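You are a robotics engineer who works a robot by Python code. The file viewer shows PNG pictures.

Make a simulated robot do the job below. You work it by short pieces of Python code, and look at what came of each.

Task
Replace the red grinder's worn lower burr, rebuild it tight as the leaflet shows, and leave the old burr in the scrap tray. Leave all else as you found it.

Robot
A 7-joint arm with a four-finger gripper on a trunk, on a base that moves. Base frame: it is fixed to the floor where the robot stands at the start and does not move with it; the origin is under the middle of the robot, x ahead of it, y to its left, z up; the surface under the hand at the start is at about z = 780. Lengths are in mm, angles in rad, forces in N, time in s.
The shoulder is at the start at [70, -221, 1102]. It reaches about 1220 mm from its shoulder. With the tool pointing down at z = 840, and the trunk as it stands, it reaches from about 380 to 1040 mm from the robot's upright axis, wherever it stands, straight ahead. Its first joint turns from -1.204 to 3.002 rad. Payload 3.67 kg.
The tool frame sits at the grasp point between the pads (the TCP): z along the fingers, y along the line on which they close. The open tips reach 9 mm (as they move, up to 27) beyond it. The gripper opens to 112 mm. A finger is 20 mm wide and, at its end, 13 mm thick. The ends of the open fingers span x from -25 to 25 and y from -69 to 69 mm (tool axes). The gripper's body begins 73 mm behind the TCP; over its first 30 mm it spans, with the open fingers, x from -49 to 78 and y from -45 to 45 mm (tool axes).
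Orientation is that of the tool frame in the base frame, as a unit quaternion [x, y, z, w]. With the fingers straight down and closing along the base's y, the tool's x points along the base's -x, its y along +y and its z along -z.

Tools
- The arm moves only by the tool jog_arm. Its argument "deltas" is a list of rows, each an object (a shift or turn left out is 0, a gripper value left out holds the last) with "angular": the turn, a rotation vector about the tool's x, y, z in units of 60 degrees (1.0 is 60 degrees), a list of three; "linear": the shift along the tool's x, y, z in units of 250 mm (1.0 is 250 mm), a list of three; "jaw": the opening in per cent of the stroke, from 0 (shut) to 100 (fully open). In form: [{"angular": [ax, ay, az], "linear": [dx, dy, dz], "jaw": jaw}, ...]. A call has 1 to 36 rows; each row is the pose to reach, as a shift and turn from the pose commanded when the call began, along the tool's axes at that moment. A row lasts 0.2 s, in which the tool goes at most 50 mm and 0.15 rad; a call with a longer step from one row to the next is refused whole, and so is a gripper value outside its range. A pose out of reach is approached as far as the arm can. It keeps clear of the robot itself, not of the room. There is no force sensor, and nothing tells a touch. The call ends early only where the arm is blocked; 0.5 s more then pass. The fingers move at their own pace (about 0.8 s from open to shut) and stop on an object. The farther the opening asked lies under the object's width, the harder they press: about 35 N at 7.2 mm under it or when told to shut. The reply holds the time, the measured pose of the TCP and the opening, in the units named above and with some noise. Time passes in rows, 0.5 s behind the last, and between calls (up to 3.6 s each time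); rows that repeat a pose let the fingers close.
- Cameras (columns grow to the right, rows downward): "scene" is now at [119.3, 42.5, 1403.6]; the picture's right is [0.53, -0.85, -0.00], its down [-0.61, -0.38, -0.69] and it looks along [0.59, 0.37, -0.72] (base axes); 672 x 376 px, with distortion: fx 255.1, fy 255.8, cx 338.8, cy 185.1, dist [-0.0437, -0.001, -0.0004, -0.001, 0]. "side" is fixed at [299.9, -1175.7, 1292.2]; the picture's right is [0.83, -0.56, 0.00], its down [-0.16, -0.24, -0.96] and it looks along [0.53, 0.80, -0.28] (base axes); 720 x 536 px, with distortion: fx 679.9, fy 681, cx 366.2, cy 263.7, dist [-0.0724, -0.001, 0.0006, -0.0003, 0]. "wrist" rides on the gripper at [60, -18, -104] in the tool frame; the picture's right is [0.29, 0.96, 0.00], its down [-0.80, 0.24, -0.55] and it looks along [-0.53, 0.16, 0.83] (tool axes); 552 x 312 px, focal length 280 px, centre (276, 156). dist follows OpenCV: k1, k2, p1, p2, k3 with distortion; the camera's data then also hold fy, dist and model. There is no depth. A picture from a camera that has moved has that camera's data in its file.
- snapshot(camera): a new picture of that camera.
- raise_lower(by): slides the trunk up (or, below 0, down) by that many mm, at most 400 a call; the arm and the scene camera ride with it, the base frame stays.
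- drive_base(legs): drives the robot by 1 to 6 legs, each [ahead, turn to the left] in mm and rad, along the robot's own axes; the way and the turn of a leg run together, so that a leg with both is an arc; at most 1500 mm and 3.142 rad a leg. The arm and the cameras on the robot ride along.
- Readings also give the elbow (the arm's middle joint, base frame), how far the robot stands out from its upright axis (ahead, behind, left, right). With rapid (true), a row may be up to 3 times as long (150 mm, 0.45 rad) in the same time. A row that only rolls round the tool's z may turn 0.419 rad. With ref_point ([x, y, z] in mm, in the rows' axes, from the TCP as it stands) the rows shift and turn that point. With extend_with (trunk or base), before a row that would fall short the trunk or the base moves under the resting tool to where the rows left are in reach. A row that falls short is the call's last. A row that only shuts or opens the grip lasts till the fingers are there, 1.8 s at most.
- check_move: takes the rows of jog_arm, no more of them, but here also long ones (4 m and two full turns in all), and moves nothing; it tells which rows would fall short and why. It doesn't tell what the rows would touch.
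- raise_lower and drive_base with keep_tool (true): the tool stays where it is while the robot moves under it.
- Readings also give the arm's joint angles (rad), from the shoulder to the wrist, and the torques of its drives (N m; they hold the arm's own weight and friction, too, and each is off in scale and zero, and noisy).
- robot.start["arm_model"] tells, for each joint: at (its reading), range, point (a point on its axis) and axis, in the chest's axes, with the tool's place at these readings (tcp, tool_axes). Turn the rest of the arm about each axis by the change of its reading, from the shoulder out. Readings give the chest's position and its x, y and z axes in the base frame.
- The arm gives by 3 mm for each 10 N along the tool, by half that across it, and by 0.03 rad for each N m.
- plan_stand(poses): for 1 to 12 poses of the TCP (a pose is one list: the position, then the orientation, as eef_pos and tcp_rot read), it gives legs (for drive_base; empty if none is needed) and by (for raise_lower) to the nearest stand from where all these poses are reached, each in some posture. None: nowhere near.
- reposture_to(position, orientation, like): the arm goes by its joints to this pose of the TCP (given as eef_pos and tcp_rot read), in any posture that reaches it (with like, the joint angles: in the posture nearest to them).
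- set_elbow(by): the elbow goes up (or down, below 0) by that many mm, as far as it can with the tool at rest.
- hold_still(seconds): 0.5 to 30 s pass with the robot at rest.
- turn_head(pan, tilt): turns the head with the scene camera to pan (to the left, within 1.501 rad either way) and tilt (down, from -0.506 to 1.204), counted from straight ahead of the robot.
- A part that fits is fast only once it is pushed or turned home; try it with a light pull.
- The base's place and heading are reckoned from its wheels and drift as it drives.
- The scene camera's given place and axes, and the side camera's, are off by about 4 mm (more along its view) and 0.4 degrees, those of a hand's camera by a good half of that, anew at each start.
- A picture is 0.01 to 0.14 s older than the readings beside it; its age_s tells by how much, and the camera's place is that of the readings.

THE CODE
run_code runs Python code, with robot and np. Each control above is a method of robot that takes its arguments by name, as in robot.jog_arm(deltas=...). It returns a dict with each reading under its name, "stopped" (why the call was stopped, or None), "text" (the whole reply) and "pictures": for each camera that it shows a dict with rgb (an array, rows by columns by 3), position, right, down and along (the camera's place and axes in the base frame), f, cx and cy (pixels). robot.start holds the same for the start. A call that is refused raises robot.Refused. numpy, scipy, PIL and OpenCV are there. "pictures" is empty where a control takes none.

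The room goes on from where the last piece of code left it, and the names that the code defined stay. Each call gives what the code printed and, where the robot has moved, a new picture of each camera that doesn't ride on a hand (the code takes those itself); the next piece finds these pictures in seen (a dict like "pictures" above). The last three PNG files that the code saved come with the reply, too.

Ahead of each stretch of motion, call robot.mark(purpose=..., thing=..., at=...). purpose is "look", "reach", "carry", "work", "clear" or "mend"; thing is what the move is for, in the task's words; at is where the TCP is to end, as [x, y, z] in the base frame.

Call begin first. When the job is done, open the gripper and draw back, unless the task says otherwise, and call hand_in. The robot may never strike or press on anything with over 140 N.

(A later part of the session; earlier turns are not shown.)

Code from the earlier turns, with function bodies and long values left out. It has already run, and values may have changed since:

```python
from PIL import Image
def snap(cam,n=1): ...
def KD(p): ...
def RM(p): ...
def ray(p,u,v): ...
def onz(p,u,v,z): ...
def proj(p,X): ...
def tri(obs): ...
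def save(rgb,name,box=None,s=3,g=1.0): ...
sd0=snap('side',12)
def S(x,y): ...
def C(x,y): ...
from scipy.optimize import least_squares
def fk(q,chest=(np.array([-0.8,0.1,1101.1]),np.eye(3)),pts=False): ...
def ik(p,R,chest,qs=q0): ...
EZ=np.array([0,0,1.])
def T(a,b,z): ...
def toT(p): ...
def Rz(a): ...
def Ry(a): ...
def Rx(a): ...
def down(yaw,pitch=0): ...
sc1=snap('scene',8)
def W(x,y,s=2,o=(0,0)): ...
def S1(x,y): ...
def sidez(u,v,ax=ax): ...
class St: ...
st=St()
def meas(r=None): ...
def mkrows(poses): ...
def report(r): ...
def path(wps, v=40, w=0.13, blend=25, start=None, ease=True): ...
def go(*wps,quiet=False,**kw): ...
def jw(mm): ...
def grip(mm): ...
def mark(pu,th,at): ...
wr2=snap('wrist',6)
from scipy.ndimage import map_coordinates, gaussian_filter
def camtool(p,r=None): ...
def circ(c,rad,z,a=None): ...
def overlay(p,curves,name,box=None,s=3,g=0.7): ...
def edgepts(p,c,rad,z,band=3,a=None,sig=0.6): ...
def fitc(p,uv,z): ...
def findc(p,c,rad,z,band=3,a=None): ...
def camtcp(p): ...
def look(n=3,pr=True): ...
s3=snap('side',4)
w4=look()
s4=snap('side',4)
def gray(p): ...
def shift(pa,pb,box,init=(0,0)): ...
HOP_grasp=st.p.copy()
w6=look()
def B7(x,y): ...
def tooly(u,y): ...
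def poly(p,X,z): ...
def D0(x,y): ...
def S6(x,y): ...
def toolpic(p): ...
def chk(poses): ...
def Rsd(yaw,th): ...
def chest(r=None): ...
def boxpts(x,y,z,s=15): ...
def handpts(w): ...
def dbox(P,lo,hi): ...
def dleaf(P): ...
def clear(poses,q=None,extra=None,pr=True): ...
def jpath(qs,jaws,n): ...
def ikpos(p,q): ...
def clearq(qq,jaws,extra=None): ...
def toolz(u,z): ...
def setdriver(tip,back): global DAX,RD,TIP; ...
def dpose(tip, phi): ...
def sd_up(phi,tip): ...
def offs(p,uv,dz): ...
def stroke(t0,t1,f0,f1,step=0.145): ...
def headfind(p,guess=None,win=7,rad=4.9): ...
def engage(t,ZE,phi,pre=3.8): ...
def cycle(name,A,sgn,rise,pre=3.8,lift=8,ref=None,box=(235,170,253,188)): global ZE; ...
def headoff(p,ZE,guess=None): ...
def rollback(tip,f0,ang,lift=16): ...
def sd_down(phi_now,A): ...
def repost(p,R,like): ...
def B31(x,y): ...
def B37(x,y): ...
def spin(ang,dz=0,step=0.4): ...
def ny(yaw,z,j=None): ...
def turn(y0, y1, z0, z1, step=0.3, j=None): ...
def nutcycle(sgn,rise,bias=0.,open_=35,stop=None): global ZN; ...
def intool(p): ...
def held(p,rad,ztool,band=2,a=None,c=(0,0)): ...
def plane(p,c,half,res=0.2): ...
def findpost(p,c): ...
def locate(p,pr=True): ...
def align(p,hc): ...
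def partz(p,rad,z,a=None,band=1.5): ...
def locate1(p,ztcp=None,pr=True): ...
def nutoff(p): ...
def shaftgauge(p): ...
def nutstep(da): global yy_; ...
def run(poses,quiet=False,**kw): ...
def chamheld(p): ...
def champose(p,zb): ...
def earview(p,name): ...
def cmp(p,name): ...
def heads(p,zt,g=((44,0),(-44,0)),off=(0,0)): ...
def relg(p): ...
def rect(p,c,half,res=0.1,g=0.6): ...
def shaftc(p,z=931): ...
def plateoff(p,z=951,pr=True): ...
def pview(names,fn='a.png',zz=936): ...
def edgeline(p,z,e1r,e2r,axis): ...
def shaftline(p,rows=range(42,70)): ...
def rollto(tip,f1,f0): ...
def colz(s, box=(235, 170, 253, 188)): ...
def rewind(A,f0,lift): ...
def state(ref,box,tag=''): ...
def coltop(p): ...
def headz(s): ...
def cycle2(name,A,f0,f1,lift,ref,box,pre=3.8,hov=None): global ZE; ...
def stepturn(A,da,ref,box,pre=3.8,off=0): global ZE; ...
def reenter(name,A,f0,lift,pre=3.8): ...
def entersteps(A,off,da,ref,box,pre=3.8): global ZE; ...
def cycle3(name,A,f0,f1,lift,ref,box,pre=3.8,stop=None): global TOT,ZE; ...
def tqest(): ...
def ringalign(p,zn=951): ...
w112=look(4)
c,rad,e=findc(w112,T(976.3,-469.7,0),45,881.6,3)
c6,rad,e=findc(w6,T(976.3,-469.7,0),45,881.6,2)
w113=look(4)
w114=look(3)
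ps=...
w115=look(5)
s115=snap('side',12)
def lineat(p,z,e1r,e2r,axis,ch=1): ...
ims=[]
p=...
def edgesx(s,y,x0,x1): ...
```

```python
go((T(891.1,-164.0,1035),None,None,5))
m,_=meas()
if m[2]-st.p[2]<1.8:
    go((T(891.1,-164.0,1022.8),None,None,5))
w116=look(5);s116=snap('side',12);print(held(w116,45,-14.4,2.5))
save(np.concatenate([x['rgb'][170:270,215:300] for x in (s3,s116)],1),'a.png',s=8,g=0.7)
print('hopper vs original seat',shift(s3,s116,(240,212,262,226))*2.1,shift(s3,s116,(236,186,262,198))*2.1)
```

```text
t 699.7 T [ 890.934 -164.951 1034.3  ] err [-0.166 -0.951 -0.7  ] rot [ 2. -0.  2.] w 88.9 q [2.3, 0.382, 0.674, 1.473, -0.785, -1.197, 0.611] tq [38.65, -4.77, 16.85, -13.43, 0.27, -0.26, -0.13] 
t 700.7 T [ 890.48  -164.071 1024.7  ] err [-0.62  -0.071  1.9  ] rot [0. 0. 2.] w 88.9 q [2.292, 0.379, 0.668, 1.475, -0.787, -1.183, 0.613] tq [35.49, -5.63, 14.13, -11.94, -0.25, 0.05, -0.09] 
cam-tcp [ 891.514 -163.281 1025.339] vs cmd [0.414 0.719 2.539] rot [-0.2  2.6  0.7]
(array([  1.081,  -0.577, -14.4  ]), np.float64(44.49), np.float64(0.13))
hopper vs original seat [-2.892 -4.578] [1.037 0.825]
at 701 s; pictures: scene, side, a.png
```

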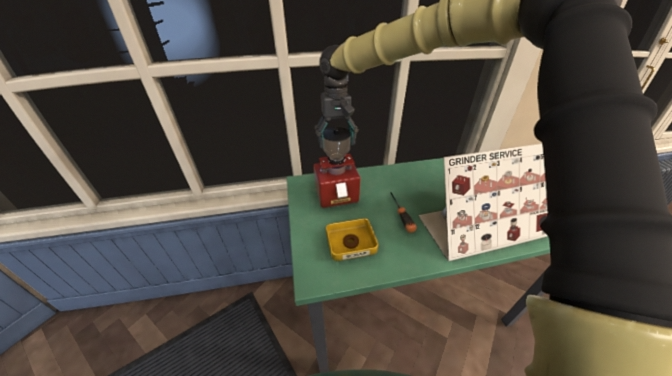

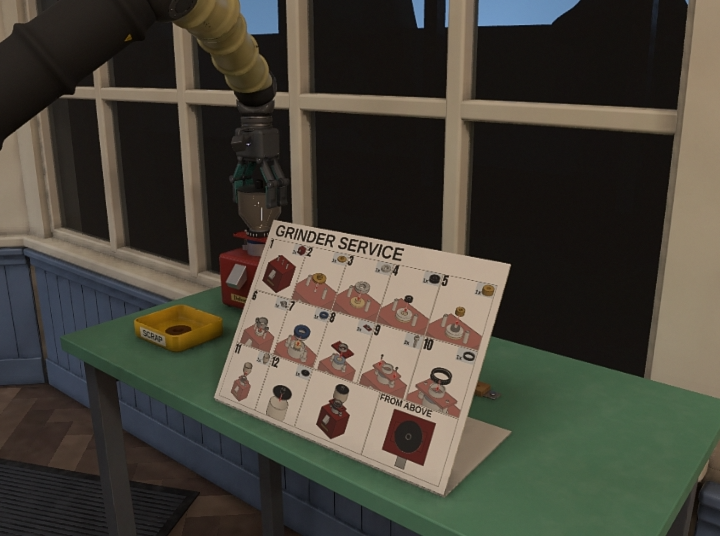

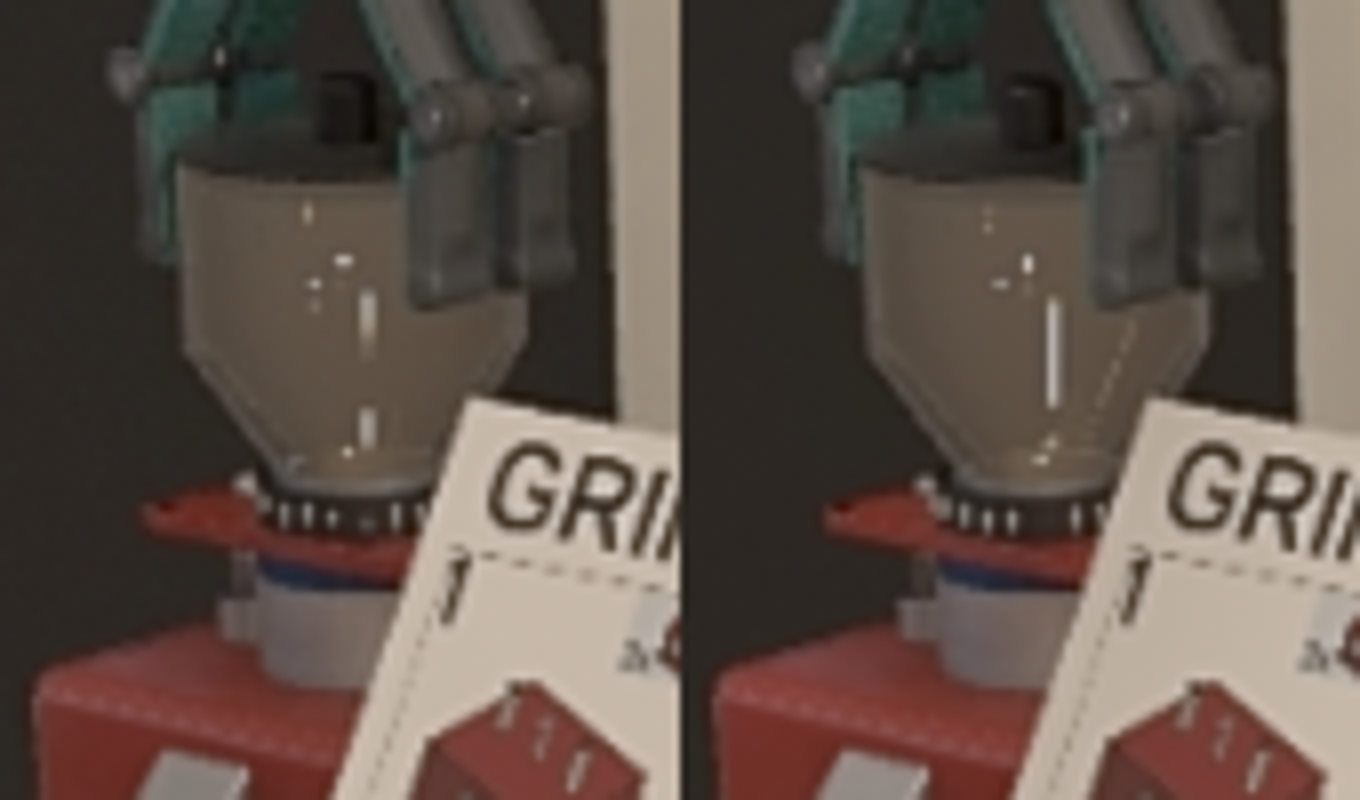

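```python
mark('clear','hopper',T(800,-200,1150))
run([(st.p+EZ*1.5,st.R,jw(92)),(st.p+EZ*1.5,st.R,100)])
go((T(891,-164,1075),None,None,20),(T(884,-164.5,1100),None,None,25))
w117=look(5);s117=snap('side',12)
save(np.concatenate([x['rgb'][0:200,170:400] for x in (wr2,w117)],1),'b.png',s=3.5,g=0.7)
save(np.concatenate([x['rgb'][165:310,210:300] for x in (sd0,s117)],1),'a.png',s=7,g=0.7)
print('lid/hopper vs start',shift(sd0,s117,(234,184,284,200))*2.1,'knob',shift(sd0,s117,(250,175,268,190))*2.1,'body',shift(sd0,s117,(217,252,250,300))*2.1)
```

```text
t 702.2 T [ 891.431 -161.75  1023.4  ] err [ 0.331  2.25  -0.9  ] rot [0. 0. 2.] w 111.6 q [2.292, 0.375, 0.667, 1.477, -0.787, -1.18, 0.614] tq [37.81, -5.91, 16.57, -12.58, 0.25, -0.08, 0.0] 
t 703.7 T [ 883.951 -165.451 1098.8  ] err [-0.049 -0.951 -1.2  ] rot [-0. -2.  2.] w 111.6 q [2.36, 0.384, 0.698, 1.445, -0.754, -1.285, 0.595] tq [36.24, -6.05, 16.52, -14.0, 0.27, -0.08, -0.08] 
cam-tcp [ 884.69  -162.751 1098.147] vs cmd [ 0.69   1.749 -1.853] rot [-1.8  2.  -0.1]
lid/hopper vs start [0.419 0.02 ] knob [0.37  0.288] body [-0.024  0.043]
at 704 s; pictures: scene, side, b.png, a.png
```

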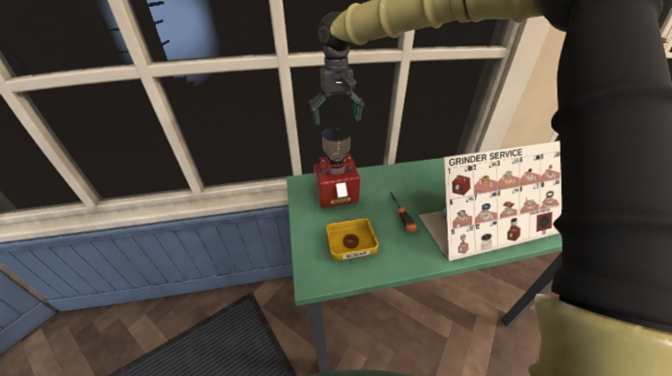

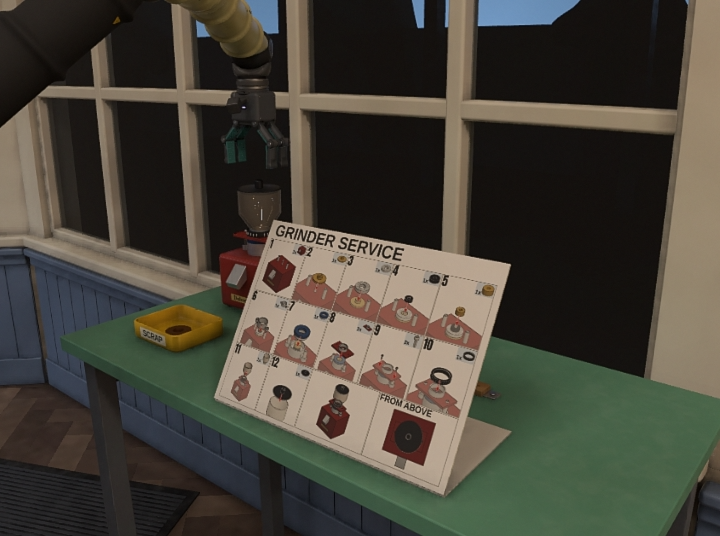

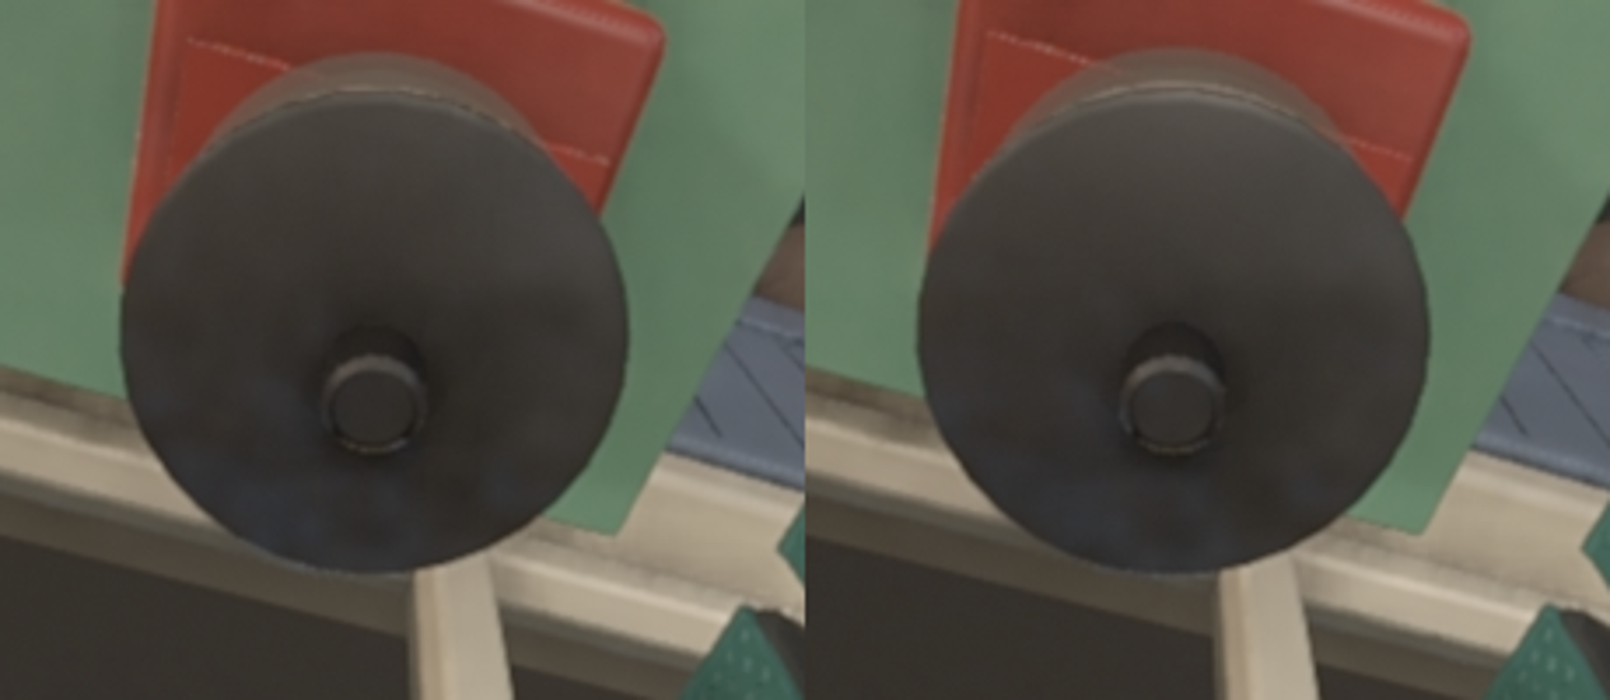

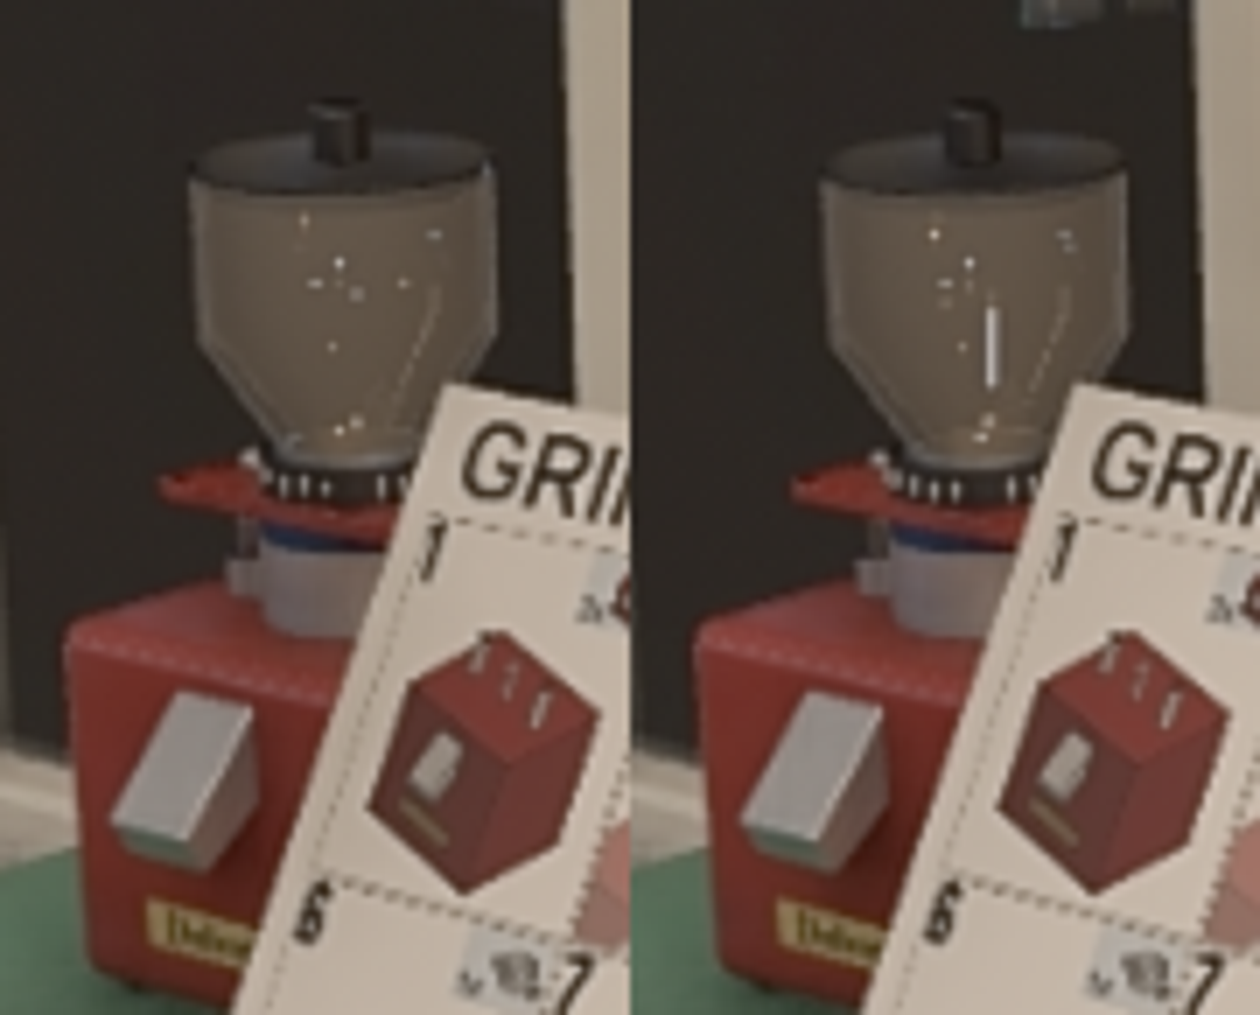

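```python
ps=path([(T(760,-190,1150),None,100,35)]);clear(ps)
mark('clear','grinder',T(760,-190,1150))
run(ps)
w118=look(4);s118=snap('side',8);c118=snap('scene',6)
save(w118['rgb'],'a.png',s=2,g=0.7)
save(np.concatenate([x['rgb'][110:290,280:620] for x in (sc1,c118)],0),'b.png',s=3,g=0.8)
save(np.concatenate([x['rgb'][150:520,100:560] for x in (sd0,s118)],1),'c.png',s=1.8,g=0.8)
print('leaflet',shift(sd0,s118,(280,235,420,420))*1.8,'tray',shift(sd0,s118,(135,325,200,352))*2,'other tool',shift(sd0,s118,(478,380,504,402))*2)
```

```text
{'leaf': 188, 'table': 304, 'body': 184, 'top': 131, 'hopper': 264, 'tray': 292, 'driver': 290, 'ikerr': 0} q end [ 2.586  0.52   0.673  1.75  -0.756 -1.289  0.696]
t 705.3 T [ 761.133 -191.432 1148.8  ] err [ 1.133 -1.432 -1.2  ] rot [-0. -2.  2.] w 111.6 q [2.588, 0.515, 0.665, 1.752, -0.752, -1.281, 0.693] tq [29.53, -11.45, 16.54, -13.13, 0.33, -0.16, -0.14] 
cam-tcp [ 760.504 -189.581 1147.965] vs cmd [ 0.504  0.419 -2.035] rot [-1.8  0.  -1.7]
leaflet [0.006 0.009] tray [-0.021  0.091] other tool [0.145 0.077]
at 705 s; pictures: scene, side, a.png, b.png, c.png
```

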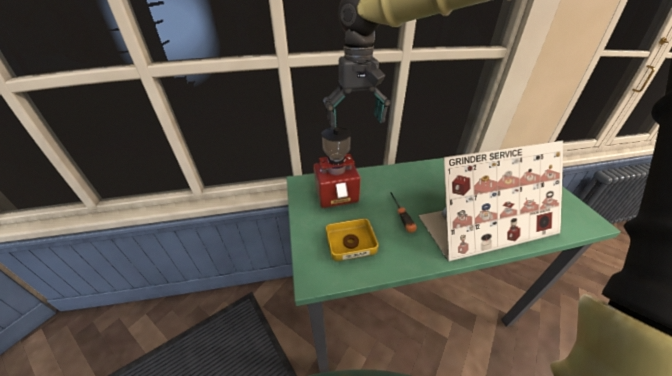

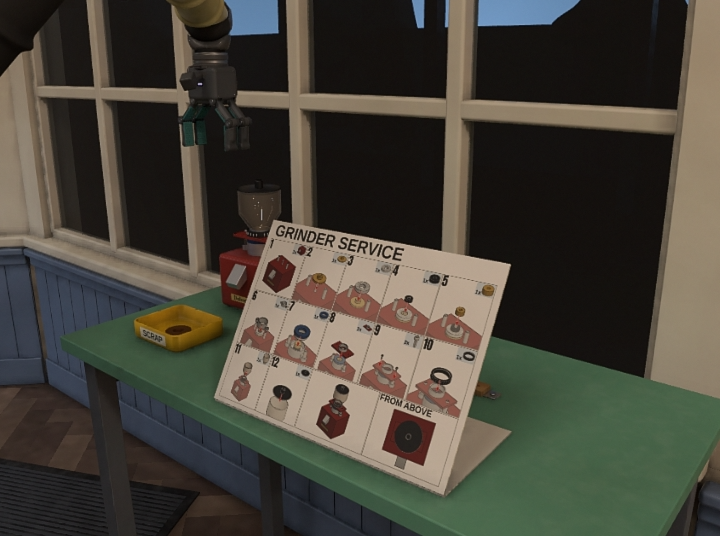

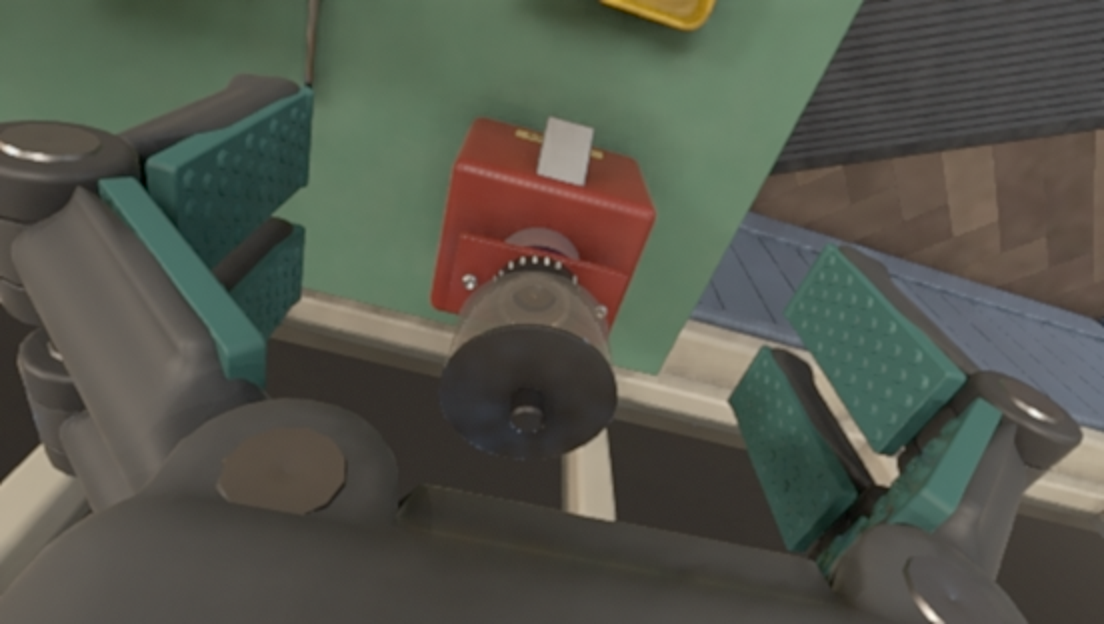

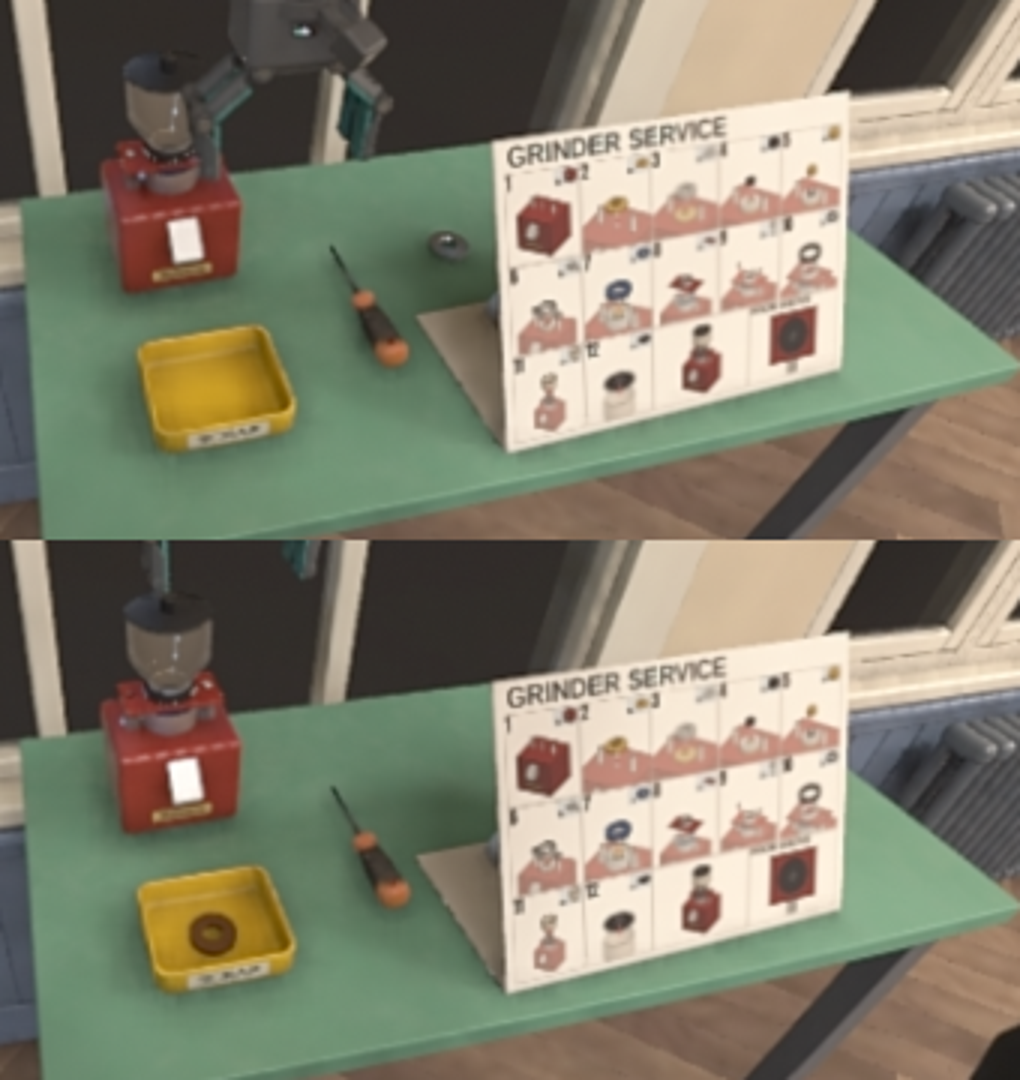

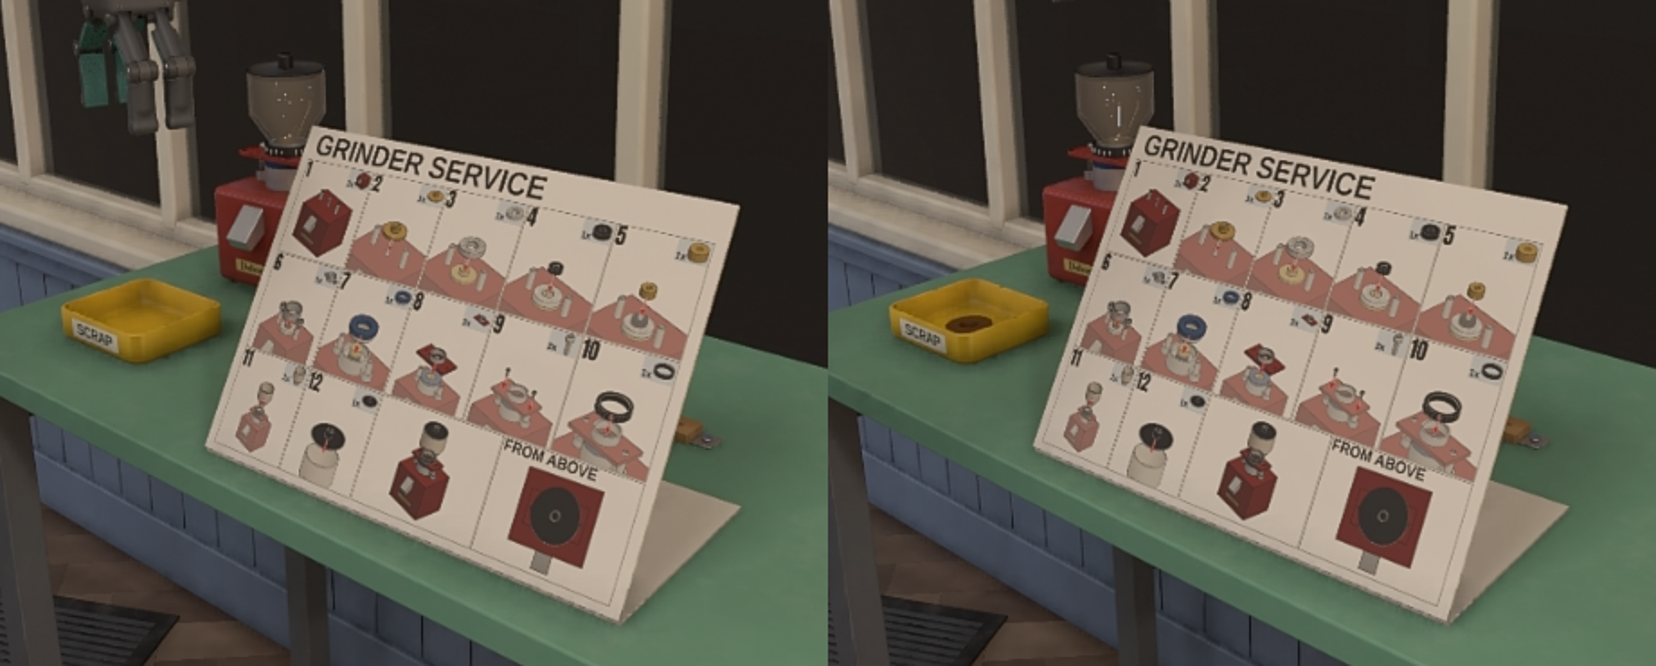

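Request:
hand_in()

```text
Handed in.
```

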